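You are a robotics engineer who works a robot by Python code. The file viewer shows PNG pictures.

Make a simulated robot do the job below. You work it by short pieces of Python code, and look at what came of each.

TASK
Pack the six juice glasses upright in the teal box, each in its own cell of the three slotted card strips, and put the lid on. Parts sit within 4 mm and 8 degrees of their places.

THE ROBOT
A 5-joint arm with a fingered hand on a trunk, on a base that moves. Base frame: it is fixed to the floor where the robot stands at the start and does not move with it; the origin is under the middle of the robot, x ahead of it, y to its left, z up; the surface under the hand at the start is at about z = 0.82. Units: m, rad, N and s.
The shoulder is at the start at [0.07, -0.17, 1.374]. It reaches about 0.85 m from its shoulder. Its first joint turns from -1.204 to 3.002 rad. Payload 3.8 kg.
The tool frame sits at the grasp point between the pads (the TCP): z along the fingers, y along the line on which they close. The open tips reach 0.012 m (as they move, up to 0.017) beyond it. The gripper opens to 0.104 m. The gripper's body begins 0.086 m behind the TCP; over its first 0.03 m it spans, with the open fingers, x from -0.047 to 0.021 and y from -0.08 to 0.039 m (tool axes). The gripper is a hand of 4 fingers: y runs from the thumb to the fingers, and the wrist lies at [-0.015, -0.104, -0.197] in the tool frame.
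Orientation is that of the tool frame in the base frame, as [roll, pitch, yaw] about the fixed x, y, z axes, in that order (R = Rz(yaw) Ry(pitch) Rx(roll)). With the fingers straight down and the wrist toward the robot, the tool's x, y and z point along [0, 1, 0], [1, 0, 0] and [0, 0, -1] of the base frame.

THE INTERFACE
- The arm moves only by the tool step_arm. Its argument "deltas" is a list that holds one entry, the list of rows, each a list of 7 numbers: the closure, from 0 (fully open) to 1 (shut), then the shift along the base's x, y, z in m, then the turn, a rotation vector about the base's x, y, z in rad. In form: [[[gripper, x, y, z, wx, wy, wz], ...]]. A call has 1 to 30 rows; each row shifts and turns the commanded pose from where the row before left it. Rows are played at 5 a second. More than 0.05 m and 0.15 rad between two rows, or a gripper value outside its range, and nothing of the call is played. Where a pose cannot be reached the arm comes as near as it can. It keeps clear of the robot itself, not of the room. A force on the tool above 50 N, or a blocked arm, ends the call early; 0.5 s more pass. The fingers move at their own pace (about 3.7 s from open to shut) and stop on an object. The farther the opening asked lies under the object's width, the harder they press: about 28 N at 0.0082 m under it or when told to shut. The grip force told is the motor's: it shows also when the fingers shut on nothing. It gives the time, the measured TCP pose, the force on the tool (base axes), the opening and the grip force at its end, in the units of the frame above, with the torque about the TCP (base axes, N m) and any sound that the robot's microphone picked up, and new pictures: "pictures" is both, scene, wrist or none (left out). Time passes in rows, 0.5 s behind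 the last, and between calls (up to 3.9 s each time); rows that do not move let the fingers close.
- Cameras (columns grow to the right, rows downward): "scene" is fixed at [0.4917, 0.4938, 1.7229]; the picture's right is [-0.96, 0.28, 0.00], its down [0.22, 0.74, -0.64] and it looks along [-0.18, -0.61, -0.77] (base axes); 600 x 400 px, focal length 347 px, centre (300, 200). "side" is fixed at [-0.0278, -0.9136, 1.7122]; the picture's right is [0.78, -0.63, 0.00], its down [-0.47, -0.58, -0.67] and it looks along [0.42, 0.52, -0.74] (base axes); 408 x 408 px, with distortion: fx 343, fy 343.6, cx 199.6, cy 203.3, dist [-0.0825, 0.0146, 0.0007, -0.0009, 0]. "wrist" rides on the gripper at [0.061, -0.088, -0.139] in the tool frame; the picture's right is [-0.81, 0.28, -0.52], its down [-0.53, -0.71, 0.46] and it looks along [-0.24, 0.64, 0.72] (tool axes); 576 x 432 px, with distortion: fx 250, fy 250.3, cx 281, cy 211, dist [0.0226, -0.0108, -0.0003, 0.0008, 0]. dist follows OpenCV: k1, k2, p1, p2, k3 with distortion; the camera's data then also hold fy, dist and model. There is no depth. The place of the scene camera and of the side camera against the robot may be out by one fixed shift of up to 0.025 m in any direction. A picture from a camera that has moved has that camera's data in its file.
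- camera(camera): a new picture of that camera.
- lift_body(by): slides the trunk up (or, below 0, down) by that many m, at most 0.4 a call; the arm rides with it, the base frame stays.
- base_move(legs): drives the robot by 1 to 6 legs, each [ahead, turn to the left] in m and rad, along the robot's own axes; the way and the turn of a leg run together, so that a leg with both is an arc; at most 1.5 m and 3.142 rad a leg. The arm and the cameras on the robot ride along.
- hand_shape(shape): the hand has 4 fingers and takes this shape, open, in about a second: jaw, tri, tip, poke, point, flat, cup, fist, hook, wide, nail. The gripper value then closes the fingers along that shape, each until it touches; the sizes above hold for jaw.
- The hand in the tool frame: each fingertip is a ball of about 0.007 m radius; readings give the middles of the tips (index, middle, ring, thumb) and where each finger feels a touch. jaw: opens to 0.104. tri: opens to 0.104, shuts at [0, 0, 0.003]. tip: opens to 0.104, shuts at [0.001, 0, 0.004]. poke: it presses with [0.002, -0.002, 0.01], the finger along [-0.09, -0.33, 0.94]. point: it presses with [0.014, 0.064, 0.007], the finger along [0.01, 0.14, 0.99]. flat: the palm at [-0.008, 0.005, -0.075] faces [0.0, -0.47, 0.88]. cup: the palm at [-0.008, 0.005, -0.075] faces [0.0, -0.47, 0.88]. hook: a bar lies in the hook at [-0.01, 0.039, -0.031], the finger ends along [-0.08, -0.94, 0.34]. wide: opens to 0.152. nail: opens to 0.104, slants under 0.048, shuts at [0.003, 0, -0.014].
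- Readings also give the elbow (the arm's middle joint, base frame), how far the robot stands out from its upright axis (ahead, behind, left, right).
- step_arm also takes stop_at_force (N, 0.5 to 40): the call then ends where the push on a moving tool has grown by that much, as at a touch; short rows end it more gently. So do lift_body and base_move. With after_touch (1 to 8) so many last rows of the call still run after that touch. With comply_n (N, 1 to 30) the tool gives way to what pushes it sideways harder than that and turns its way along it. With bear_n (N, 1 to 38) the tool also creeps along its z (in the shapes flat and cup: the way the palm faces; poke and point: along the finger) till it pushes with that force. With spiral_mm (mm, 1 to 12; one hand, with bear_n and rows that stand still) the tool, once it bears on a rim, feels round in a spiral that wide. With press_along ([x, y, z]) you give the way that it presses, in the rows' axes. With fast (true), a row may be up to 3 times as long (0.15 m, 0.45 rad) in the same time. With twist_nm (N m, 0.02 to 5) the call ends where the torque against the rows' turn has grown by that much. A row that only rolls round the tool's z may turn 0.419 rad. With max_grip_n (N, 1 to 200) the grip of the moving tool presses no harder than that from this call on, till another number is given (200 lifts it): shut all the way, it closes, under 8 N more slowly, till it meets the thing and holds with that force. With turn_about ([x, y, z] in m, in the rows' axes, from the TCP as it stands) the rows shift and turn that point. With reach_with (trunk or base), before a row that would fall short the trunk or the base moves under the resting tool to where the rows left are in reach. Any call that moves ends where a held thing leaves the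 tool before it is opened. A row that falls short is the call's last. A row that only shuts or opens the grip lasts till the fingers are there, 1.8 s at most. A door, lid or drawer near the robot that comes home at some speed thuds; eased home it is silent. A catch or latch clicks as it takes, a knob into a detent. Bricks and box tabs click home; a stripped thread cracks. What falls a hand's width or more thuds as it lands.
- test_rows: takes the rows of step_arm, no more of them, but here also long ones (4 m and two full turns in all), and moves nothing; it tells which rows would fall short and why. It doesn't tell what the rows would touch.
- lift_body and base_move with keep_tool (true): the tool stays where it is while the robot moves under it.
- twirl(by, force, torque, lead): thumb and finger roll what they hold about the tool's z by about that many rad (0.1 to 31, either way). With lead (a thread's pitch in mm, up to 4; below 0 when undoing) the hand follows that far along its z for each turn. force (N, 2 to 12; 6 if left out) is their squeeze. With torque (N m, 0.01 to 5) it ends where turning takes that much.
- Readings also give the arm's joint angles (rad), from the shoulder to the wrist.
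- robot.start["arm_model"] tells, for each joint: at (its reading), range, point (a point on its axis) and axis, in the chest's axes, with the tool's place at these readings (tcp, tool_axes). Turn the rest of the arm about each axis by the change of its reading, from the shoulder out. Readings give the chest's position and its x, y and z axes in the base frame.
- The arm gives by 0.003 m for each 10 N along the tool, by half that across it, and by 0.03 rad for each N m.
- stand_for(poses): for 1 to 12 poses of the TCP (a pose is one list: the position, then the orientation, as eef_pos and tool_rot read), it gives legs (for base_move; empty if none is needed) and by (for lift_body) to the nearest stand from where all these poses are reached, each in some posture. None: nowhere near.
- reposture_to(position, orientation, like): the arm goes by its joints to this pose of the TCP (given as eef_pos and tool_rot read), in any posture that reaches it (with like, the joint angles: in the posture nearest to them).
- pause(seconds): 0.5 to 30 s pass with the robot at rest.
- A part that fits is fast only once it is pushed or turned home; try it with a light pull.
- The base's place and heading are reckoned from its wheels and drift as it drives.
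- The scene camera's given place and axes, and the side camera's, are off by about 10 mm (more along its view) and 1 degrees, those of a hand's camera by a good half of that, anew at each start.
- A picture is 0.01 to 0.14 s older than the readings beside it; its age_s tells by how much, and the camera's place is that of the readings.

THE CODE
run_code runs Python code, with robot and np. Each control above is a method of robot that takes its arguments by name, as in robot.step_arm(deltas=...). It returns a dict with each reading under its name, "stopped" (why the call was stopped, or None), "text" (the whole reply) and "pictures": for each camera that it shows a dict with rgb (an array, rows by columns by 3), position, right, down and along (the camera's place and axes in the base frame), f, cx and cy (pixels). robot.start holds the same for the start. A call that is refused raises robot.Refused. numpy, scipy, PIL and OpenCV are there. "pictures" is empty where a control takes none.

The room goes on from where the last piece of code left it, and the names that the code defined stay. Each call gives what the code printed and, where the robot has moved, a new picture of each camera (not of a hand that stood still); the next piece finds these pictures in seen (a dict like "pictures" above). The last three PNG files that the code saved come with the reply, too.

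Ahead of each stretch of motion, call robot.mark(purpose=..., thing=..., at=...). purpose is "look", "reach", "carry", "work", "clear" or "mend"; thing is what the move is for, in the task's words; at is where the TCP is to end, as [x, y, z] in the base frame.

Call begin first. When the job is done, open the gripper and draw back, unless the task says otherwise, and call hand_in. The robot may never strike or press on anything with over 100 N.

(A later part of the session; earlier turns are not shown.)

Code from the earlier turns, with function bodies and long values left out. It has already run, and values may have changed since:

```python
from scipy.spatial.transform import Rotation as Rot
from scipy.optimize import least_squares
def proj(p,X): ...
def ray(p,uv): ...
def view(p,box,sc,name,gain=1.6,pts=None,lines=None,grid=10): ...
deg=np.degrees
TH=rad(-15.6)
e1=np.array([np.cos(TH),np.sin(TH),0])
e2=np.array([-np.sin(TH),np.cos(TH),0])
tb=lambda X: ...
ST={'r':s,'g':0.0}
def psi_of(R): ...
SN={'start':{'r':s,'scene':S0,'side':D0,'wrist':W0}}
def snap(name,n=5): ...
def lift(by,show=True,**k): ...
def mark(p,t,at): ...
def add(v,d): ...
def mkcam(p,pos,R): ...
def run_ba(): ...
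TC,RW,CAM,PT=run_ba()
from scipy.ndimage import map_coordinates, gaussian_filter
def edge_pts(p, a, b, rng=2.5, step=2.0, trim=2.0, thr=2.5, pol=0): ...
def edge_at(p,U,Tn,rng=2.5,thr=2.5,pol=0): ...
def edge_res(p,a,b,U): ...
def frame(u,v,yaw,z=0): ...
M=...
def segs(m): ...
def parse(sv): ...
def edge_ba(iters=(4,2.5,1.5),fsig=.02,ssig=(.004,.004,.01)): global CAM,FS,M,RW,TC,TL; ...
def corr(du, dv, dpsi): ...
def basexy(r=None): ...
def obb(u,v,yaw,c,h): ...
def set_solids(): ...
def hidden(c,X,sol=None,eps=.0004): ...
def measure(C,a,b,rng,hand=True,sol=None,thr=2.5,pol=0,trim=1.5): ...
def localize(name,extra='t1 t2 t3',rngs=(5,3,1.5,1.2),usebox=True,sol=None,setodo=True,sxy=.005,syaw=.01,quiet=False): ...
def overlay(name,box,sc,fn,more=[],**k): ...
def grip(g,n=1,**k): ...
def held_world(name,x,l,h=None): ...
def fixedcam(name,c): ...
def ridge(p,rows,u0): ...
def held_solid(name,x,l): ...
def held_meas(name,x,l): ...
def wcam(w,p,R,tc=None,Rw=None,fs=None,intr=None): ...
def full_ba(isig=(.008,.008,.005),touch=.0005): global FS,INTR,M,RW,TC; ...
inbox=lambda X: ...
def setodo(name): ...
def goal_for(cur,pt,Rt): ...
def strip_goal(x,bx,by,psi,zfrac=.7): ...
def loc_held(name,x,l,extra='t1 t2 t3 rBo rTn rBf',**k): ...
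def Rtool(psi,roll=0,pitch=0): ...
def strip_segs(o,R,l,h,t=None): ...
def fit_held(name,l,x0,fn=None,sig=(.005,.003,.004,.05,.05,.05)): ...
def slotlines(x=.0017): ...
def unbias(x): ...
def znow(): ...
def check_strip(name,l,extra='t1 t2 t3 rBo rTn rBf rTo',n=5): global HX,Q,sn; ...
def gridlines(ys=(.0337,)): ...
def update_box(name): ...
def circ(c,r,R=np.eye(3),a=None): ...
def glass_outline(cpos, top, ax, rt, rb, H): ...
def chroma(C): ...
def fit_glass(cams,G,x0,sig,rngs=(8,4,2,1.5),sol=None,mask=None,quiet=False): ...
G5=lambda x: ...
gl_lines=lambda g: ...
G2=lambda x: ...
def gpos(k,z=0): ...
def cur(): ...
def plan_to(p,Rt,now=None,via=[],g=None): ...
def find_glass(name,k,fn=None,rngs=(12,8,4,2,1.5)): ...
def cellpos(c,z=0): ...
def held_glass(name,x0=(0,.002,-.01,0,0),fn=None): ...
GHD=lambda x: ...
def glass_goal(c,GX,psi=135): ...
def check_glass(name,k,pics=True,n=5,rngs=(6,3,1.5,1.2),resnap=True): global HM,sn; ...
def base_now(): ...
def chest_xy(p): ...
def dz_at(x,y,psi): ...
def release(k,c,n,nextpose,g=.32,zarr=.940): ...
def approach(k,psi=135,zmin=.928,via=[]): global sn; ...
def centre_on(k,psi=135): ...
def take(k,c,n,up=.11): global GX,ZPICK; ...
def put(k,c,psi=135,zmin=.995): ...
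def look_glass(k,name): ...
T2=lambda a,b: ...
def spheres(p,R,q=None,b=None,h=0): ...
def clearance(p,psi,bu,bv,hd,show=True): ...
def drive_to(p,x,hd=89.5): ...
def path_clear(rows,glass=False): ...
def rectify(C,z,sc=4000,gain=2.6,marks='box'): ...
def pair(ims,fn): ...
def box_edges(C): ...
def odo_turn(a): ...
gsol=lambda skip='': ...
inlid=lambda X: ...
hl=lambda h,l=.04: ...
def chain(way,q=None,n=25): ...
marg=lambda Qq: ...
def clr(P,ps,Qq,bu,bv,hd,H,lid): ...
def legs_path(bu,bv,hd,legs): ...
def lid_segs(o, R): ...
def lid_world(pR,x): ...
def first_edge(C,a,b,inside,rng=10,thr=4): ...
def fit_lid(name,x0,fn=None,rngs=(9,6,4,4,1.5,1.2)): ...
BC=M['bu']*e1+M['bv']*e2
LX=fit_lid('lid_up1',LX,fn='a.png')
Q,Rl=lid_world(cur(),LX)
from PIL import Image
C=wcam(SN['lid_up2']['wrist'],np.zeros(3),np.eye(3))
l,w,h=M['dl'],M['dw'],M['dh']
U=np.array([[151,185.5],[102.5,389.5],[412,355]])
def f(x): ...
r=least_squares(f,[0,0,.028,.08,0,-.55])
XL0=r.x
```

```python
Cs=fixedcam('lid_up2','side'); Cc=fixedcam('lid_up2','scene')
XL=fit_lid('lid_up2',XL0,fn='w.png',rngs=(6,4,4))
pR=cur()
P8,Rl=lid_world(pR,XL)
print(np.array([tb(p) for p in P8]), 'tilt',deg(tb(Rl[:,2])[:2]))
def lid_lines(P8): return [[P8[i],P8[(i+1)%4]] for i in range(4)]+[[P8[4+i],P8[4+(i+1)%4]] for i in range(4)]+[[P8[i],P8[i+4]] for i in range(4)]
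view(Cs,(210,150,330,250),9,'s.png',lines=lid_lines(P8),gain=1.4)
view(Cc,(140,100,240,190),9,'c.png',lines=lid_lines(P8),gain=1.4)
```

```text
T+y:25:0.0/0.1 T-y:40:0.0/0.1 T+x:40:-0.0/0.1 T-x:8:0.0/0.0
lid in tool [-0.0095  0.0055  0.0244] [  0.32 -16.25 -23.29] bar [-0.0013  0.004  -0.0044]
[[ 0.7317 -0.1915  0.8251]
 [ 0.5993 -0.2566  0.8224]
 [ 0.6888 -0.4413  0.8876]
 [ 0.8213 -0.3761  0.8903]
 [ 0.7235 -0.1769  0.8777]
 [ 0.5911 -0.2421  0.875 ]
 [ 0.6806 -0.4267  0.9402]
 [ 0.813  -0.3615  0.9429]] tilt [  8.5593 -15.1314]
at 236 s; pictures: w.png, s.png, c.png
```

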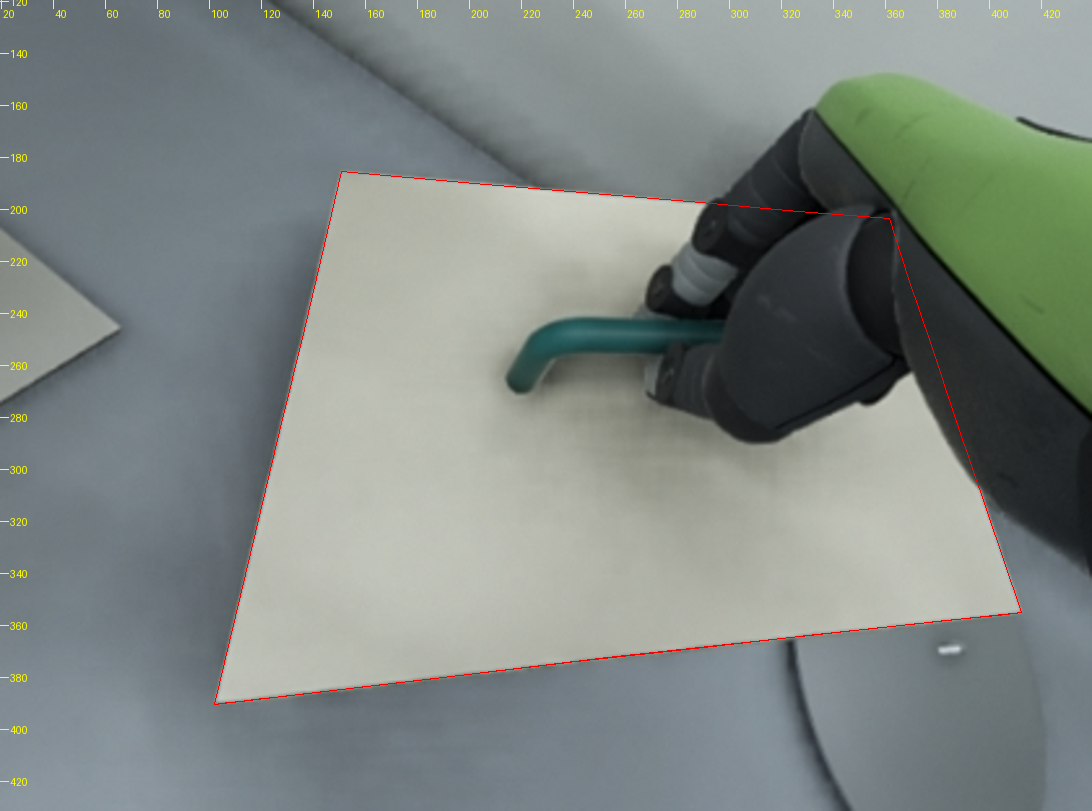

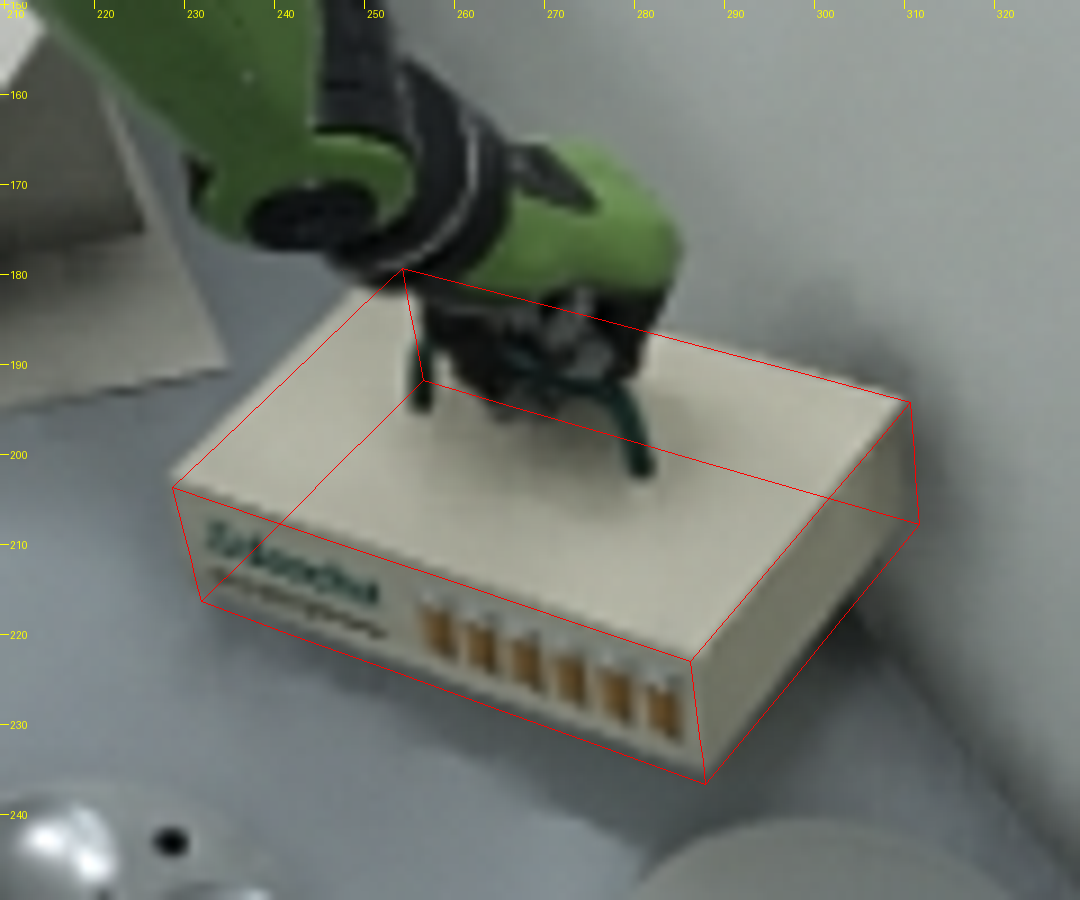

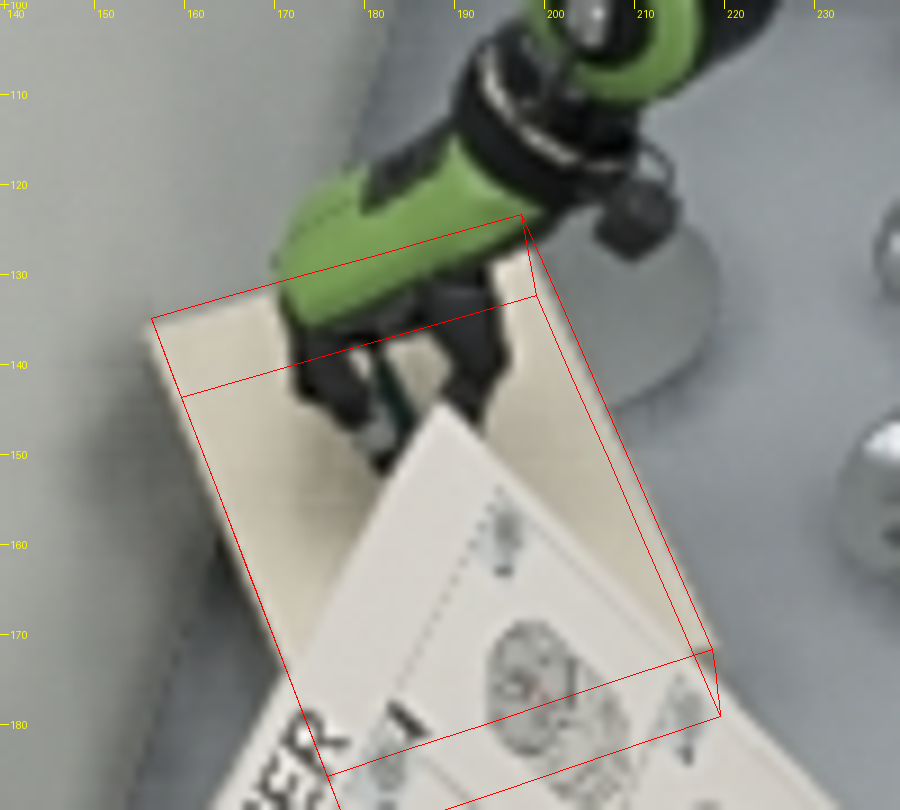

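```python
ks=list(SN.keys()); print(ks)
for k in ks:
    r=SN[k]['r']; print(k,r.get('shape'),r.get('opening'),r.get('finger_force'),np.round(r['eef_pos'],4),r.get('fingertips'),r.get('touch'),r.get('force'))
ims=[]
for k in ks[-4:]:
    view(SN[k]['wrist'],(200,190,330,320),4.5,'t.png',gain=2.0,grid=20); ims.append(Image.open('t.png').copy())
W=Image.new('RGB',(ims[0].width*2,ims[0].height*2))
for i,im in enumerate(ims): W.paste(im,((i%2)*im.width,(i//2)*im.height))
W.save('t.png')
view(SN['lid_up2']['wrist'],(250,205,320,290),12,'z.png',gain=2.6,grid=10)
```

```text
29, 0.004], [-0.0251, -0.0043, -0.0664], [0.0001, -0.0359, 0.0027]] [[0.007, 0.0248, 0.0037], [-0.008, 0.0261, 0.0035], None, [0.0005, -0.03, 0.0023]] [0.4, 0.6, -1.4]
B_box tri 0.0465 12.0 [ 0.3204 -0.099   1.0071] [[0.0085, 0.0296, 0.0041], [-0.0087, 0.029, 0.004], [-0.0251, -0.0043, -0.0664], [0.0001, -0.0359, 0.0027]] [[0.0074, 0.0256, 0.0036], [-0.0079, 0.0253, 0.0047], None, [-0.0012, -0.03, 0.0028]] [0.7, 0.7, -1.7]
B_over tri 0.0465 11.3 [ 0.3041 -0.1026  1.0147] [[0.0085, 0.0296, 0.0041], [-0.0087, 0.029, 0.004], [-0.0251, -0.0043, -0.0664], [0.0001, -0.0359, 0.0027]] [[0.0073, 0.0248, 0.0039], [-0.0081, 0.025, 0.004], None, [-0.0016, -0.0305, 0.0032]] [-0.5, 0.5, -1.0]
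B_home tri 0.0465 12.1 [ 0.3057 -0.0948  0.9021] [[0.0085, 0.0296, 0.0041], [-0.0087, 0.029, 0.004], [-0.0251, -0.0043, -0.0664], [0.0001, -0.0359, 0.0027]] [[0.0068, 0.0242, 0.0042], [-0.0076, 0.0248, 0.0041], None, [0.0002, -0.0303, 0.0025]] [-0.4, -1.0, 1.3]
C_hi tri 0.0709 0.1 [ 0.2385 -0.3251  1.0069] [[0.0085, 0.0437, 0.0035], [-0.0092, 0.0423, 0.0043], [-0.0248, -0.0069, -0.0557], [0.0001, -0.0443, 0.0035]] None [-1.0, 0.2, -0.5]
C_pre tri 0.0791 0.0 [ 0.2369 -0.3986  0.9432] [[0.0097, 0.0462, 0.0038], [-0.0087, 0.0458, 0.0041], [-0.0248, -0.0069, -0.0557], [-0.0008, -0.0468, 0.0025]] None [0.3, 0.2, 0.7]
C_up tri 0.047 12.0 [ 0.2378 -0.3975  1.0208] [[0.0092, 0.0296, 0.0041], [-0.0085, 0.0302, 0.0037], [-0.0246, -0.005, -0.0649], [0.0003, -0.0347, 0.0028]] [[0.0076, 0.0247, 0.0046], [-0.0076, 0.0255, 0.0034], None, [0.0001, -0.0288, 0.0034]] [1.0, 0.1, -1.5]
C_box tri 0.047 12.0 [ 0.3403 -0.0732  1.0209] [[0.0092, 0.0296, 0.0041], [-0.0085, 0.0302, 0.0037], [-0.0246, -0.005, -0.0649], [0.0003, -0.0347, 0.0028]] [[0.0075, 0.025, 0.0041], [-0.007, 0.0243, 0.0027], None, [0.0003, -0.0291, 0.0026]] [0.4, -0.2, -1.4]
C_over tri 0.0469 11.5 [ 0.3916 -0.0546  1.0355] [[0.0092, 0.0296, 0.0041], [-0.0085, 0.0302, 0.0037], [-0.0246, -0.005, -0.0649], [0.0003, -0.0347, 0.0028]] [[0.0078, 0.0259, 0.0037], [-0.0069, 0.0249, 0.0033], None, [0.0003, -0.0289, 0.003]] [-0.1, -0.4, -0.9]
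C_home tri 0.0461 11.9 [ 0.3912 -0.0538  0.9017] [[0.0099, 0.0305, 0.0038], [-0.0084, 0.0288, 0.005], [-0.0251, -0.0042, -0.0666], [-0.0008, -0.0333, 0.0033]] [[0.0085, 0.025, 0.0042], [-0.0077, 0.0251, 0.0031], None, [0.0001, -0.029, 0.002]] [-0.6, -0.9, -0.2]
D_hi tri 0.0718 0.1 [ 0.3081 -0.3102  0.9556] [[0.0091, 0.0431, 0.0036], [-0.0092, 0.0427, 0.004], [-0.0244, -0.0062, -0.0568], [-0.001, -0.0443, 0.0021]] None [0.2, -0.3, -0.2]
D_pre tri 0.0795 0.1 [ 0.4376 -0.3447  0.9719] [[0.0088, 0.0458, 0.0045], [-0.0093, 0.0468, 0.0044], [-0.0244, -0.0062, -0.0568], [0.0002, -0.0467, 0.0031]] None [0.3, 0.2, 0.3]
D_up tri 0.0468 12.3 [ 0.4385 -0.3431  1.0137] [[0.0088, 0.0314, 0.0042], [-0.0092, 0.0291, 0.0044], [-0.0248, -0.0059, -0.0652], [-0.0004, -0.0334, 0.003]] [[0.0075, 0.0255, 0.0042], [-0.0073, 0.0252, 0.0037], None, [-0.0002, -0.0277, 0.0024]] [0.2, -0.2, -2.5]
D_box tri 0.047 11.5 [ 0.3234 -0.056   1.029 ] [[0.0088, 0.0314, 0.0042], [-0.0092, 0.0291, 0.0044], [-0.0253, -0.0036, -0.0645], [-0.0001, -0.0325, 0.0021]] [[0.0078, 0.026, 0.0032], [-0.0068, 0.0251, 0.0039], None, [0.0001, -0.0287, 0.0026]] [0.2, 0.2, -2.0]
D_over tri 0.047 11.9 [ 0.3284 -0.03    1.05  ] [[0.0088, 0.0314, 0.0042], [-0.0092, 0.0291, 0.0044], [-0.0253, -0.0036, -0.0645], [-0.0001, -0.0325, 0.0021]] [[0.0093, 0.0255, 0.0042], [-0.007, 0.025, 0.0037], None, [0.0002, -0.028, 0.0034]] [-0.3, -0.2, -1.5]
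D_home tri 0.047 11.9 [ 0.3298 -0.0331  0.902 ] [[0.0088, 0.0314, 0.0042], [-0.0096, 0.0277, 0.0045], [-0.0253, -0.0036, -0.0645], [0.0008, -0.0332, 0.0035]] [[0.0092, 0.0258, 0.0032], [-0.0058, 0.024, 0.0041], None, [0.0014, -0.0289, 0.0024]] [-0.3, -0.5, 3.0]
F_hi tri 0.0705 0.0 [0.4329 0.3275 1.051 ] [[0.0083, 0.0405, 0.0042], [-0.0085, 0.041, 0.0046], [-0.0251, -0.0067, -0.0562], [-0.0001, -0.0432, 0.0028]] None [0.3, -0.2, 0.1]
F_pre tri 0.0799 0.2 [0.6615 0.1995 0.9676] [[0.0085, 0.0452, 0.004], [-0.0088, 0.046, 0.004], [-0.0251, -0.0067, -0.0562], [-0.0005, -0.0483, 0.0023]] None [-0.4, -0.2, 0.9]
F_up tri 0.047 12.1 [0.6578 0.1946 0.9649] [[0.0082, 0.0286, 0.0037], [-0.0087, 0.0292, 0.0042], [-0.025, -0.0056, -0.065], [0.0, -0.0345, 0.0026]] [[0.0066, 0.0242, 0.004], [-0.0078, 0.0247, 0.0033], None, [0.0002, -0.0302, 0.0036]] [-1.1, 0.3, -1.3]
F_box tri 0.0468 12.4 [0.4022 0.0053 1.0185] [[0.0091, 0.0292, 0.0039], [-0.0087, 0.0292, 0.0042], [-0.025, -0.0033, -0.0652], [-0.0001, -0.0347, 0.0042]] [[0.0075, 0.0245, 0.0023], [-0.008, 0.0239, 0.0043], None, [-0.0011, -0.0298, 0.0022]] [-1.0, 0.5, -0.9]
F_over tri 0.0464 12.1 [0.4033 0.0071 1.0206] [[0.0087, 0.0286, 0.0043], [-0.008, 0.0293, 0.0034], [-0.025, -0.0033, -0.0652], [0.0012, -0.0351, 0.0036]] [[0.0075, 0.0237, 0.0046], [-0.0073, 0.024, 0.0044], None, [-0.0005, -0.0307, 0.0028]] [0.3, 0.2, -0.7]
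F_home tri 0.0463 11.7 [0.4047 0.0078 0.9022] [[0.0105, 0.0277, 0.0041], [-0.008, 0.0293, 0.0034], [-0.025, -0.0033, -0.0652], [0.0001, -0.0367, 0.0032]] [[0.0082, 0.0236, 0.0037], [-0.0076, 0.0251, 0.0035], None, [-0.0009, -0.03, 0.0036]] [0.4, -0.5, 0.0]
F_out tri 0.0688 0.0 [0.4068 0.0077 1.0219] [[0.0093, 0.0413, 0.0049], [-0.0078, 0.0414, 0.0034], [-0.0246, -0.0071, -0.0553], [-0.0001, -0.0436, 0.0033]] None [0.4, 0.4, 0.3]
E_hi tri 0.0688 0.1 [ 0.3789 -0.6953  1.023 ] [[0.0093, 0.0413, 0.0049], [-0.0078, 0.0414, 0.0034], [-0.0246, -0.0071, -0.0553], [-0.0001, -0.0436, 0.0033]] None [-0.1, 0.3, 0.5]
E_pre tri 0.0788 0.0 [ 0.472  -0.8279  1.003 ] [[0.0095, 0.046, 0.0039], [-0.0073, 0.0458, 0.0036], [-0.0246, -0.0071, -0.0553], [-0.0001, -0.0474, 0.0027]] None [-0.1, -0.2, 0.4]
E_up tri 0.0474 12.3 [ 0.4715 -0.8201  0.9781] [[0.0088, 0.0292, 0.0038], [-0.0091, 0.0305, 0.0039], [-0.0251, -0.0038, -0.0657], [-0.0006, -0.0353, 0.0037]] [[0.0078, 0.025, 0.0047], [-0.0066, 0.0259, 0.0037], None, [0.0009, -0.0288, 0.0028]] [0.1, -0.4, -1.7]
E_box tri 0.0472 11.8 [0.3427 0.0187 1.0163] [[0.0088, 0.0292, 0.0038], [-0.0091, 0.0305, 0.0039], [-0.0251, -0.0038, -0.0657], [-0.0006, -0.0353, 0.0037]] [[0.0078, 0.0248, 0.0041], [-0.007, 0.0264, 0.0036], None, [-0.0007, -0.0289, 0.0022]] [0.6, -0.1, -1.2]
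E_over tri 0.0472 12.2 [0.3446 0.0257 1.0238] [[0.0088, 0.0292, 0.0038], [-0.0091, 0.0305, 0.0039], [-0.0251, -0.0038, -0.0657], [-0.0006, -0.0353, 0.0037]] [[0.0084, 0.0255, 0.0042], [-0.007, 0.0264, 0.0043], None, [0.0002, -0.0291, 0.0028]] [-0.2, -0.5, -1.2]
E_home tri 0.0472 12.1 [0.3461 0.0242 0.8998] [[0.0088, 0.0292, 0.0038], [-0.0091, 0.0305, 0.0039], [-0.0251, -0.0038, -0.0657], [-0.0006, -0.0353, 0.0037]] [[0.0078, 0.0236, 0.0038], [-0.0067, 0.0248, 0.0048], None, [-0.0002, -0.0302, 0.0032]] [-1.1, 0.2, -1.5]
E_out tri 0.0704 0.0 [0.3439 0.0247 1.0552] [[0.009, 0.0407, 0.0042], [-0.0091, 0.0418, 0.0041], [-0.0255, -0.0071, -0.056], [-0.0005, -0.042, 0.0027]] None [0.4, -0.1, -0.4]
lid_hi tri 0.0704 0.1 [ 0.3626 -0.4021  1.0555] [[0.009, 0.0407, 0.0042], [-0.0091, 0.0418, 0.0041], [-0.0255, -0.0071, -0.056], [-0.0005, -0.042, 0.0027]] None [0.2, 0.7, 0.0]
lid_pre tri 0.0383 0.0 [ 0.5838 -0.4923  0.9453] [[0.0089, 0.027, 0.0039], [-0.0095, 0.027, 0.0038], [-0.025, -0.0071, -0.0548], [0.0, -0.0283, 0.0031]] None [0.2, 0.3, -0.9]
lid_grip tri 0.0004 16.2 [ 0.582  -0.492   0.9029] [[0.0109, 0.0036, 0.0044], [-0.008, 0.0072, 0.0032], [-0.0247, -0.0073, -0.0592], [-0.0017, -0.0074, 0.0018]] [[0.0098, 0.0024, -0.0022], [-0.0097, 0.0039, -0.0012], None, [-0.0003, -0.0051, -0.0021]] [0.4, -0.4, -0.4]
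lid_up1 tri 0.0001 11.3 [ 0.582  -0.4918  0.9328] [[0.009, 0.0039, 0.0038], [-0.0097, 0.0041, 0.002], [-0.0252, -0.0043, -0.066], [-0.0016, -0.0048, 0.0017]] [[0.0079, 0.0033, -0.0058], None, None, [-0.0005, -0.0037, -0.004]] [0.1, -0.2, -1.0]
lid_up2 tri 0.0001 11.3 [ 0.582  -0.4918  0.9328] [[0.009, 0.0039, 0.0038], [-0.0097, 0.0041, 0.002], [-0.0252, -0.0043, -0.066], [-0.0016, -0.0048, 0.0017]] [[0.0079, 0.0033, -0.0058], None, None, [-0.0005, -0.0037, -0.004]] [0.1, -0.2, -1.0]
at 236 s; pictures: t.png, z.png
```

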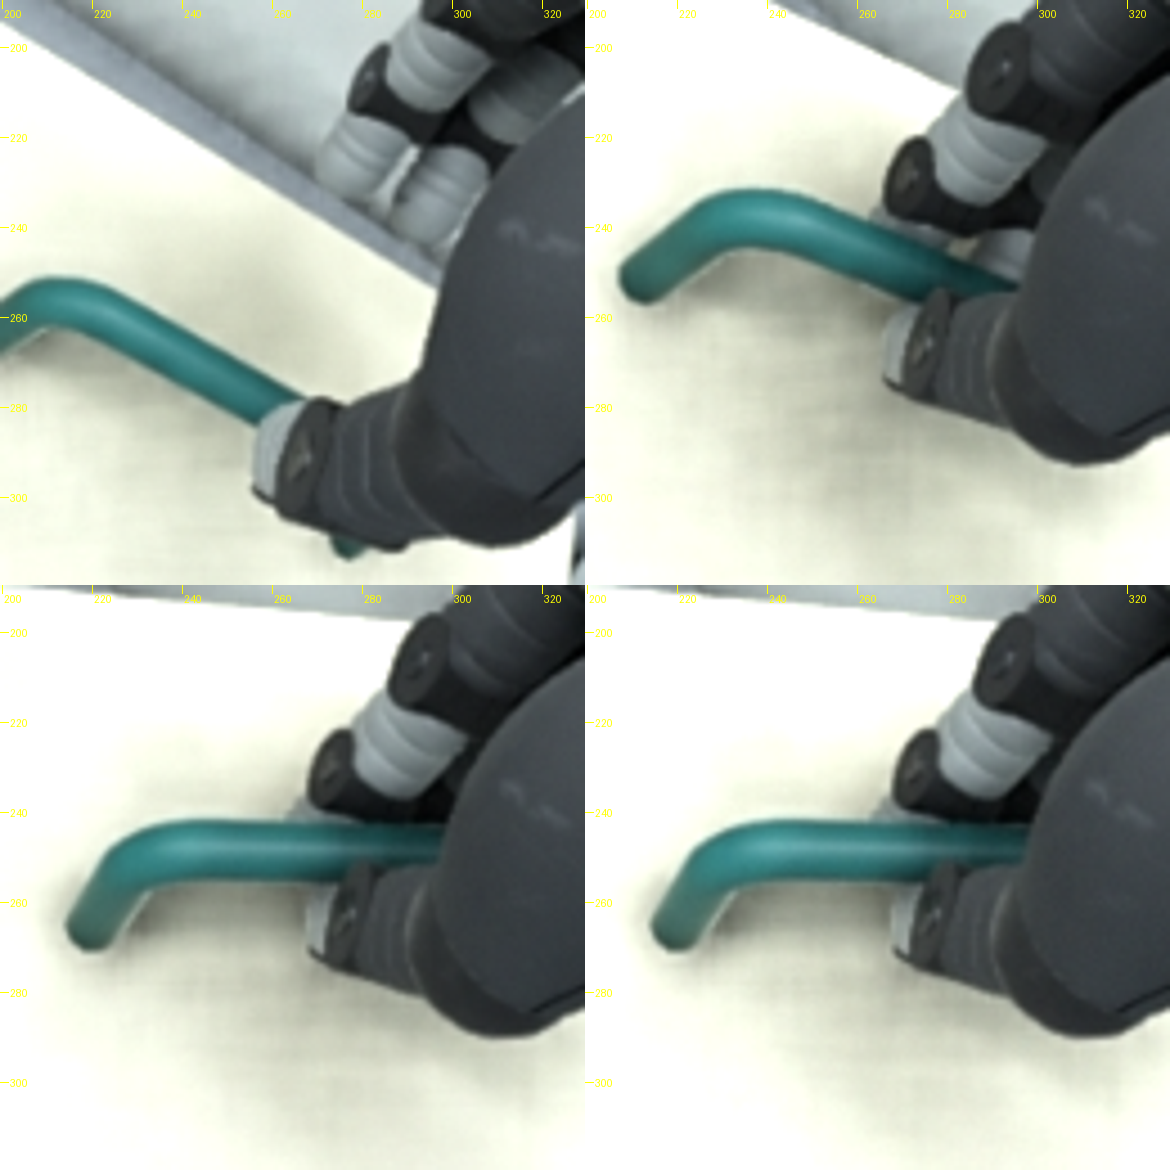

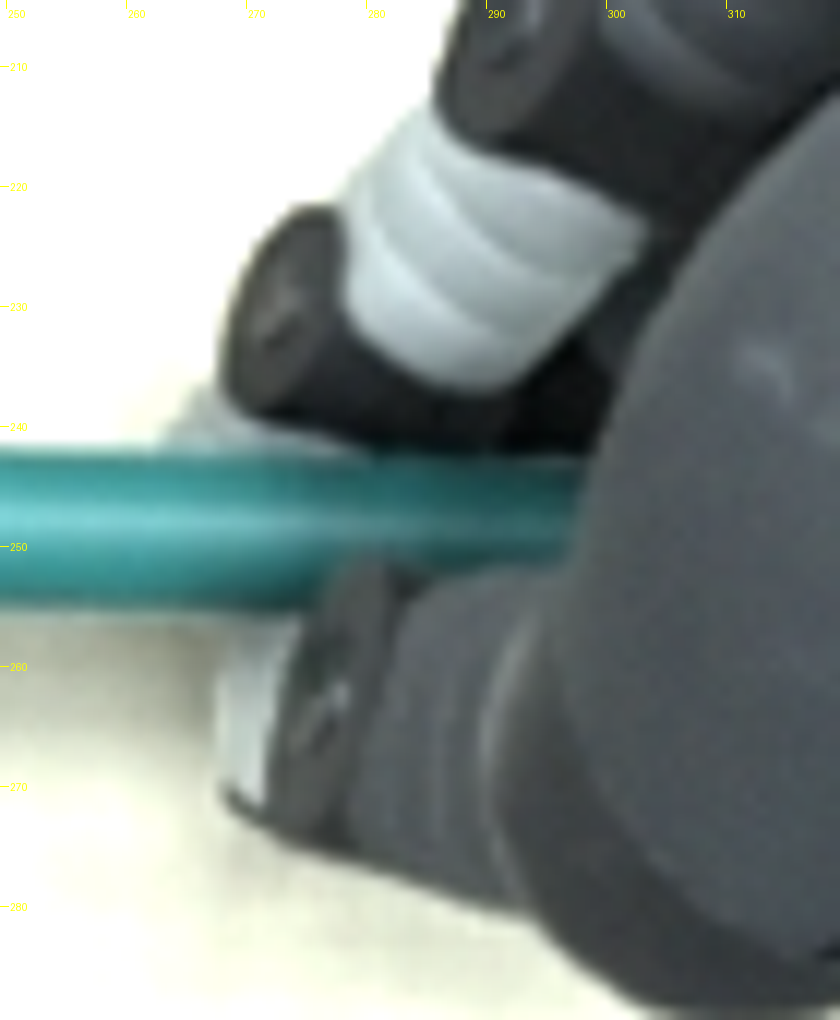

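```python
def onx(C,uv,x):
    d=ray(C,np.array([uv],float))[0]; t=(x-C['position'][0])/d[0]; return C['position']+t*d
C=wcam(SN['lid_up2']['wrist'],np.zeros(3),np.eye(3)); print('TC',TC)
for nm,uv,xs in [('idx distal joint',(272.5,230.5),(.015,.017,.019)),('idx mid joint',(292,207),(.015,.017,.019)),('thumb joint',(276,264),(.006,.008,.010))]:
    print(nm,[onx(C,uv,x) for x in xs])
print('open idx tip',onx(C,(278,226),.0089),'joint',onx(C,(281.5,207),.017),'proj tip',proj(C,SN['lid_pre']['r']['fingertips']))
x=fit_lid('lid_grip',[0,0,.028,.08,-.03,-.12],fn='w.png',rngs=(12,9,6,4,4))
xg=x
x=fit_lid('lid_pre',[0,-.006,.073,.087,0,0],rngs=(9,6,4,4))
xp=x
ims=[]
for k,x in (('lid_pre',xp),('lid_grip',xg),('lid_up2',XL)):
    C=wcam(SN[k]['wrist'],np.zeros(3),np.eye(3)); Rl=Rot.from_rotvec(x[3:]).as_matrix()
    L=[[x[:3]+Rl@[-.035,0,-.03],x[:3]+Rl@[.035,0,-.03],x[:3]+Rl@[.045,0,0]]]
    for t in np.array(SN[k]['r']['fingertips'])[[0,1,3]]:
        d=t-C['position']; d/=np.linalg.norm(d); a=np.cross(d,[0,0,1]); a/=np.linalg.norm(a); b=np.cross(d,a)
        L.append([t+.007*(np.cos(s)*a+np.sin(s)*b) for s in np.linspace(0,2*np.pi,24)])
    view(C,(190,190,320,320),4.5,'t.png',gain=1.8,grid=20,lines=L); ims.append(Image.open('t.png').copy())
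W=Image.new('RGB',(ims[0].width*3,ims[0].height))
for i,im in enumerate(ims): W.paste(im,(i*im.width,0))
W.save('t.png')
view(fixedcam('lid_grip','side'),(235,170,305,225),14,'s.png',gain=1.8)
```

```text
TC [ 0.064  -0.0943 -0.1502]
idx distal joint [array([ 0.015 ,  0.0114, -0.0079]), array([ 0.017 ,  0.0071, -0.0137]), array([ 0.019 ,  0.0028, -0.0196])]
idx mid joint [array([ 0.015 ,  0.0222, -0.0294]), array([ 0.017 ,  0.0174, -0.0343]), array([ 0.019 ,  0.0127, -0.0393])]
thumb joint [array([ 0.006 , -0.0145, -0.0132]), array([ 0.008 , -0.0173, -0.0179]), array([ 0.01  , -0.02  , -0.0226])]
open idx tip [0.0089 0.0248 0.0009] joint [ 0.017   0.0309 -0.0138] proj tip [[276.8846 225.4745]
 [294.587  236.7041]
 [357.0472 257.8326]
 [265.3835 292.2476]]
T+y:23:-0.0/0.1 T-y:40:-0.0/0.2 T+x:40:-0.0/0.2 T-x:27:0.0/0.1
lid in tool [-0.0032 -0.0004  0.03  ] [ 4.72 -1.61 -9.4 ] bar [-0.0022  0.0019  0.0001]
T+y:23:-0.0/0.0 T-y:40:-0.0/0.2 T+x:40:-0.0/0.2 T-x:30:0.0/0.1
lid in tool [-0.0013 -0.0071  0.0742] [ 5.07 -0.11 -0.16] bar [-0.0013 -0.0044  0.0443]
at 236 s; pictures: w.png, t.png, s.png
```

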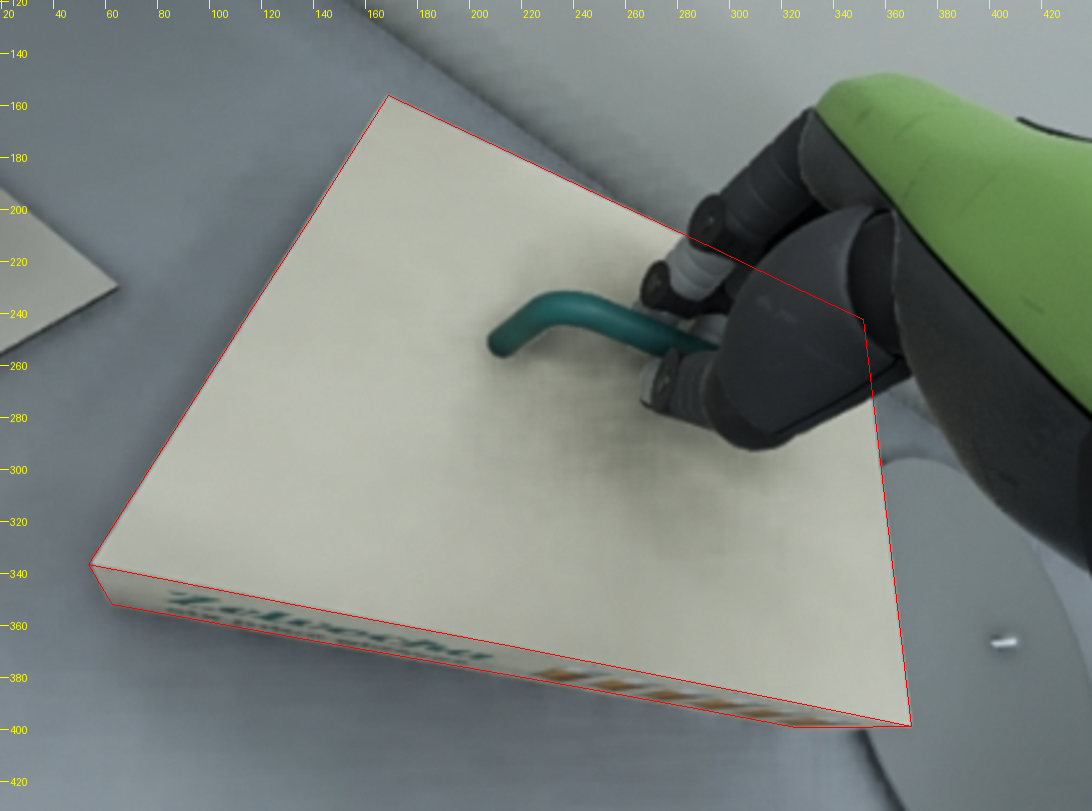

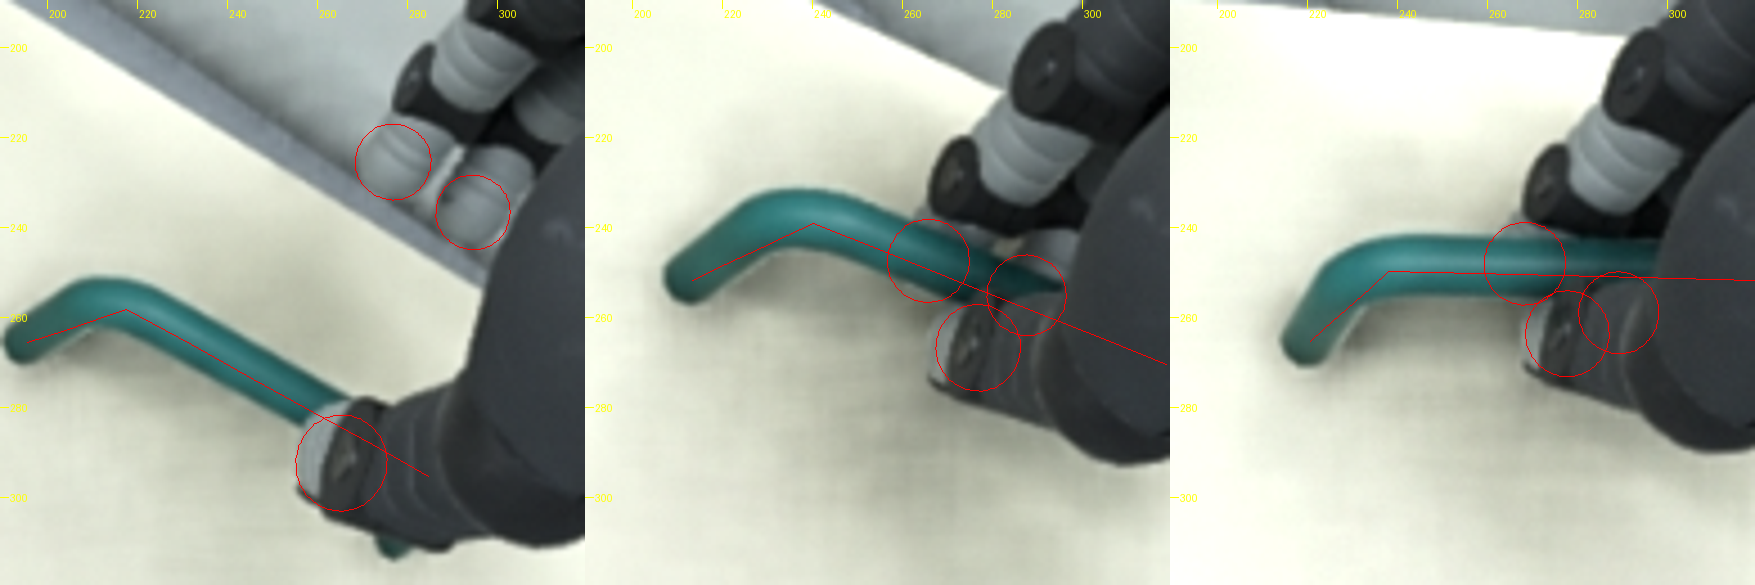

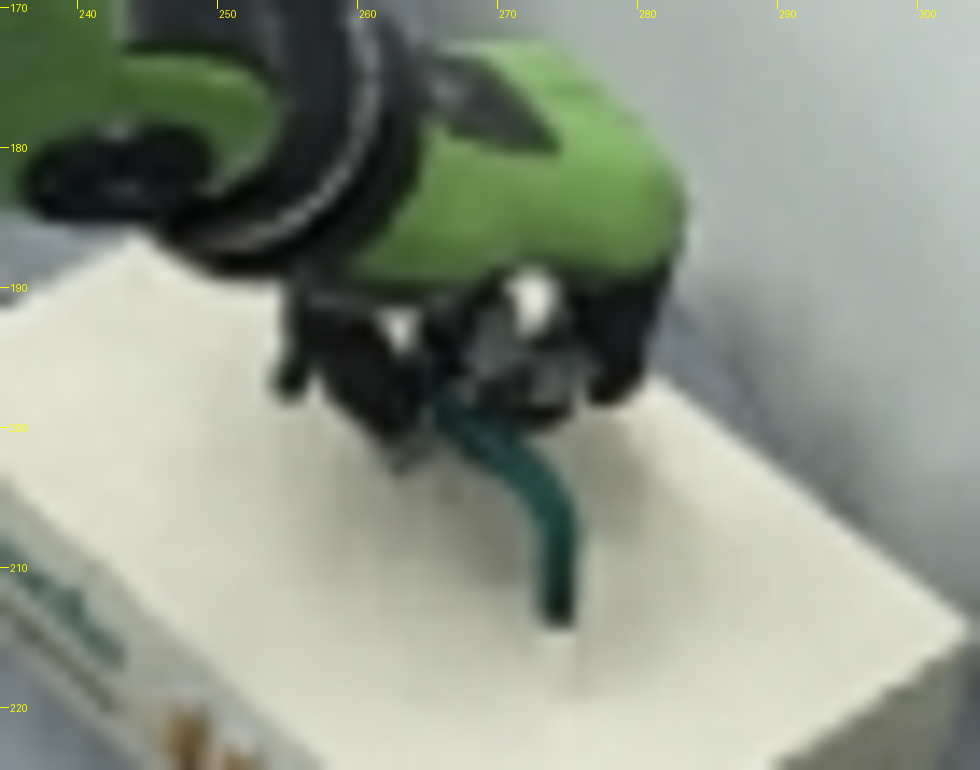

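```python
for k in list(SN)[:24]:
    r=SN[k]['r']
    if r.get('touch') is not None: print(k,r.get('shape'),r.get('opening'),r.get('finger_force'),np.round(r['eef_pos'],4),r.get('fingertips'),r.get('touch'))
def bar_edges(name,x,h=.032):
    C=wcam(SN[name]['wrist'],np.zeros(3),np.eye(3)); Rl=Rot.from_rotvec(x[3:]).as_matrix(); out=[]
    red=C['sm'][...,0]
    for t in np.linspace(.016,.032,9):
        X=x[:3]+Rl@[t,0,-h]; u=proj(C,X)[0]; T=proj(C,X+Rl[:,0]*1e-3)[0]-u; T/=np.linalg.norm(T); n=np.array([-T[1],T[0]])
        o=np.arange(-12,12,.1); pr=map_coordinates(red,[u[1]+o*n[1],u[0]+o*n[0]],order=1); g=np.gradient(pr)
        from scipy.ndimage import gaussian_filter1d
        g=gaussian_filter1d(g,5); e=[u+n*o[np.argmin(g)],u+n*o[np.argmax(g)]]
        d=ray(C,np.array(e))@Rl; c=Rl.T@(C['position']-x[:3]); a=np.arctan2(d[:,1],d[:,2]); am=a.mean()
        D=-c[1]/np.sin(am); out.append([c[2]+D*np.cos(am),2*D*np.sin(abs(a[0]-a[1])/2)])
    return np.median(out,0),np.std(out,0)
for k,x in (('lid_pre',xp),('lid_grip',xg),('lid_up2',XL)): print(k,bar_edges(k,x))
p,R=cur()
for ps in (-15,-5,3.5,12,20,27):
  for roll in (-5,0):
    try:
        print('psi',ps,'roll',roll); way,tilt,ze,rows=plan_to(p,Rtool(ps,roll)); print(way,ze)
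    except Exception as e: print('err',e)
```

```text
L_grip tri 0.0 15.9 [0.4564 0.1969 0.8656] [[0.0088, 0.0046, 0.0041], [-0.0089, 0.0045, 0.0032], [-0.0251, -0.0074, -0.0605], [0.0001, -0.0084, 0.002]] [[0.0087, -0.0005, 0.0036], [-0.0093, -0.0014, 0.003], None, [-0.0003, -0.0031, 0.003]]
L_up tri 0.0 16.0 [0.456  0.1965 0.9533] [[0.0088, 0.0046, 0.0041], [-0.0102, 0.0044, 0.003], [-0.0248, -0.0038, -0.0654], [0.0001, -0.0084, 0.002]] [[0.0092, -0.0005, 0.004], [-0.01, 0.0003, 0.0034], None, [0.0, -0.0029, 0.0035]]
L_box tri 0.0 15.7 [ 0.388  -0.0523  0.9556] [[0.0088, 0.0046, 0.0041], [-0.0102, 0.0044, 0.003], [-0.0248, -0.0038, -0.0654], [0.0001, -0.0084, 0.002]] [[0.0089, 0.0003, 0.0043], [-0.0098, -0.0004, 0.003], None, [-0.0002, -0.0027, 0.0029]]
L_over tri 0.0 16.0 [ 0.3548 -0.0385  0.9279] [[0.0062, 0.0039, 0.0044], [-0.0092, 0.0038, 0.0043], [-0.0248, -0.0038, -0.0654], [-0.0018, -0.0083, 0.0032]] [[0.0078, 0.0003, 0.005], [-0.0091, 0.0013, 0.003], None, [-0.0014, -0.0029, 0.0033]]
L_over2 tri 0.0 16.2 [ 0.3567 -0.0402  0.9283] [[0.0095, 0.004, 0.0041], [-0.01, 0.0047, 0.0042], [-0.0248, -0.0038, -0.0654], [-0.0018, -0.0083, 0.0032]] [[0.0087, -0.0007, 0.0042], [-0.0104, 0.0, 0.0033], None, [-0.0011, -0.0029, 0.0027]]
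L_in tri 0.0 16.4 [ 0.3554 -0.0404  0.9027] [[0.0095, 0.004, 0.0041], [-0.0076, 0.0043, 0.0034], [-0.0248, -0.0038, -0.0654], [0.0006, -0.0092, 0.0036]] [[0.0089, 0.0006, 0.0042], [-0.0067, -0.0003, 0.0032], None, [0.0007, -0.0039, 0.0029]]
L_home tri 0.0 16.0 [ 0.3551 -0.0392  0.8639] [[0.0095, 0.004, 0.0041], [-0.0076, 0.0043, 0.0034], [-0.0248, -0.0038, -0.0654], [0.0006, -0.0092, 0.0036]] [[0.0089, -0.0003, 0.0032], [-0.0073, 0.0003, 0.0033], None, [0.001, -0.0028, 0.0026]]
M_grip tri 0.0 20.0 [0.3976 0.1853 0.8651] [[0.0133, 0.003, 0.0044], [-0.0082, 0.0037, 0.0014], [-0.0254, -0.006, -0.0611], [0.0021, -0.0098, 0.003]] [[0.0133, -0.0009, 0.0027], [-0.0084, -0.0008, 0.0018], None, [0.0016, -0.0039, 0.0025]]
M_up tri 0.0 20.1 [0.3971 0.1843 0.9548] [[0.0045, 0.0044, 0.004], [-0.009, 0.0053, 0.0033], [-0.0242, -0.0036, -0.066], [-0.0011, -0.0077, 0.0026]] [[0.0048, -0.0005, 0.0041], [-0.0094, 0.0005, 0.0022], None, [-0.0014, -0.0039, 0.0032]]
M_box tri 0.0 20.2 [ 0.325  -0.0842  0.9543] [[0.0045, 0.0044, 0.004], [-0.009, 0.0053, 0.0033], [-0.0242, -0.0036, -0.066], [-0.0011, -0.0077, 0.0026]] [[0.0053, 0.0, 0.0042], [-0.0091, 0.0002, 0.0024], None, [-0.0011, -0.0029, 0.0026]]
M_over tri 0.0 20.6 [ 0.3403 -0.0023  0.9301] [[0.0045, 0.0044, 0.004], [-0.009, 0.0053, 0.0033], [-0.0242, -0.0036, -0.066], [-0.0011, -0.0077, 0.0026]] [[0.0052, -0.0002, 0.0035], [-0.009, 0.0004, 0.001], None, [-0.0011, -0.0026, 0.0029]]
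M_home tri 0.0 20.5 [ 0.3409 -0.0023  0.8638] [[0.0085, 0.0045, 0.0042], [-0.009, 0.0053, 0.0033], [-0.0242, -0.0036, -0.066], [-0.0009, -0.0079, 0.0029]] [[0.0081, -0.0006, 0.0034], [-0.0085, 0.0011, 0.0019], None, [-0.0006, -0.0025, 0.0033]]
lid_pre (array([-0.0325,  0.0095]), array([0.0001, 0.0001]))
lid_grip (array([-0.0328,  0.0095]), array([0.0001, 0.0001]))
lid_up2 (array([-0.0331,  0.0095]), array([0.0001, 0.0001]))
psi -15 roll -5
err (np.float64(0.23333333333333334), array([ 0.6244, -0.4   , -0.3222]), array([-1.1236,  2.568 ,  1.4779, -0.2259,  2.784 ]), np.float64(7.175150917859696e-09))
psi -15 roll 0
err (np.float64(0.2), array([ 0.6244, -0.4   , -0.3217]), array([-1.123 ,  2.5686,  1.4627, -0.1914,  2.7766]), np.float64(1.2261043846883979e-08))
psi -5 roll -5
err (np.float64(0.4666666666666667), array([ 0.6244, -0.4   , -0.3186]), array([-1.1128,  2.5638,  1.4819, -0.2194,  2.7728]), np.float64(2.9475588636529437e-10))
psi -5 roll 0
err (np.float64(0.3333333333333333), array([ 0.6244, -0.4   , -0.3171]), array([-1.1109,  2.5646,  1.4564, -0.1604,  2.7588]), np.float64(9.41621114414204e-10))
psi 3.5 roll -5
rows 2 end [ 0.6244 -0.4    -0.2843] [-1.0147  2.5248  1.5076 -0.1449  2.6678] z range 0.9337 0.935 0.935
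[(np.float64(0.6244303951449222), np.float64(-0.39998392364574314), np.float64(-10.240580208794054))] 0.9341763490758628
psi 3.5 roll 0
err (np.float64(0.9333333333333333), array([ 0.6244, -0.4   , -0.3078]), array([-1.0927,  2.5617,  1.4117, -0.0402,  2.7131]), np.float64(6.067035762669093e-12))
psi 12 roll -5
rows 3 end [ 0.6244 -0.4    -0.2254] [-0.8623  2.4683  1.5037  0.0339  2.4906] z range 0.9337 0.9939 0.9939
[(np.float64(0.6244303951449222), np.float64(-0.39998392364574314), np.float64(-1.740580208794048))] 0.9930832345795513
psi 12 roll 0
rows 3 end [ 0.6244 -0.4    -0.2504] [-0.9493  2.5135  1.415   0.1241  2.5376] z range 0.9337 0.9689 0.9689
[(np.float64(0.6244303951449222), np.float64(-0.39998392364574314), np.float64(-1.7388056315623117))] 0.968002438575792
psi 20 roll -5
rows 5 end [ 0.6244 -0.4    -0.1721] [-0.7521  2.4429  1.4523  0.2318  2.3643] z range 0.9337 1.0472 1.0472
[(np.float64(0.6244303951449222), np.float64(-0.39998392364574314), np.float64(6.259419791205963))] 1.0463070289773855
psi 20 roll 0
rows 4 end [ 0.6244 -0.4    -0.1978] [-0.8404  2.4885  1.3776  0.3011  2.4035] z range 0.9337 1.0215 1.0215
[(np.float64(0.6244303951449222), np.float64(-0.39998392364574314), np.float64(6.261194368437674))] 1.0206221432032114
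psi 27 roll -5
rows 7 end [ 0.6244 -0.4    -0.1117] [-0.6612  2.449   1.3598  0.4537  2.29  ] z range 0.9337 1.1076 1.1076
[(np.float64(0.6244303951449222), np.float64(-0.39998392364574314), np.float64(13.25941979120596))] 1.1067424633991632
psi 27 roll 0
rows 6 end [ 0.6244 -0.4    -0.1426] [-0.7534  2.4876  1.3041  0.4956  2.3141] z range 0.9337 1.0767 1.0767
[(np.float64(0.6244303951449222), np.float64(-0.39998392364574314), np.float64(13.261194368437671))] 1.0758816995770417
at 236 s; pictures: none, as the robot has not moved
```

```python
pe=np.array(ST['r']['eef_pos'])
mark('mend','lid',pe+[0,0,-.033])
r=lift(-.033,stop_at_force=6)
snap('lid_dn',2)
view(SN['lid_dn']['wrist'],(20,120,440,432),2.6,'w.png',gain=1.3,grid=20)
view(fixedcam('lid_dn','side'),(210,150,330,250),9,'s.png',gain=1.4)
print(r['text'])
```

```text
{'stopped': None, 'clock': 238.1, 'eef_pos': [0.5833, -0.4924, 0.9], 'tool_rot': [3.055, -0.001, 1.322], 'force': [0.0, 0.0, 0.0], 'wrist_torque': [0.06, -0.01, -0.01], 'opening': 0.0001, 'finger_force': 16.0, 'fingertips': [[0.006, 0.0028, 0.0043], [-0.0101, 0.0032, 0.0021], [-0.0252, -0.0043, -0.066], [-0.0016, -0.0048, 0.0017]], 'touch': [[0.0045, 0.0053, -0.0112], None, None, [-0.0003, -0.002, -0.0018]], 'joint angles': [-1.023, 2.529, 0.0, 1.504, 0.0, -0.148, 2.676], 'robot x, y, heading': [-0.0161, -0.0517, -0.065], 'chest position': [-0.0142, -0.0505, 1.1889]}
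clock: 238.1
eef_pos: [0.5833, -0.4924, 0.9]
tool_rot: [3.055, -0.001, 1.322]
force: [0.0, 0.0, 0.0]
wrist_torque: [0.06, -0.01, -0.01]
opening: 0.0001
finger_force: 16.0
shape: tri
fingertips: [[0.006, 0.0028, 0.0043], [-0.0101, 0.0032, 0.0021], [-0.0252, -0.0043, -0.066], [-0.0016, -0.0048, 0.0017]]
touch: [[0.0045, 0.0053, -0.0112], -, -, [-0.0003, -0.002, -0.0018]]
joint angles: [-1.023, 2.529, 0.0, 1.504, 0.0, -0.148, 2.676]
elbow: [0.2841, -0.4366, 1.3083]
trunk travel left (down, up): [-0.639, 0.301]
robot x, y, heading: [-0.0161, -0.0517, -0.065]
stands out: [0.667, 0.272, 0.309, 0.452]
chest position: [-0.0142, -0.0505, 1.1889]
chest axes: [[0.9979, -0.0655, -0.0001], [0.0655, 0.9979, 0.0003], [0.0001, -0.0003, 1.0]]
at 238 s; pictures: scene, wrist, side, w.png, s.png
```

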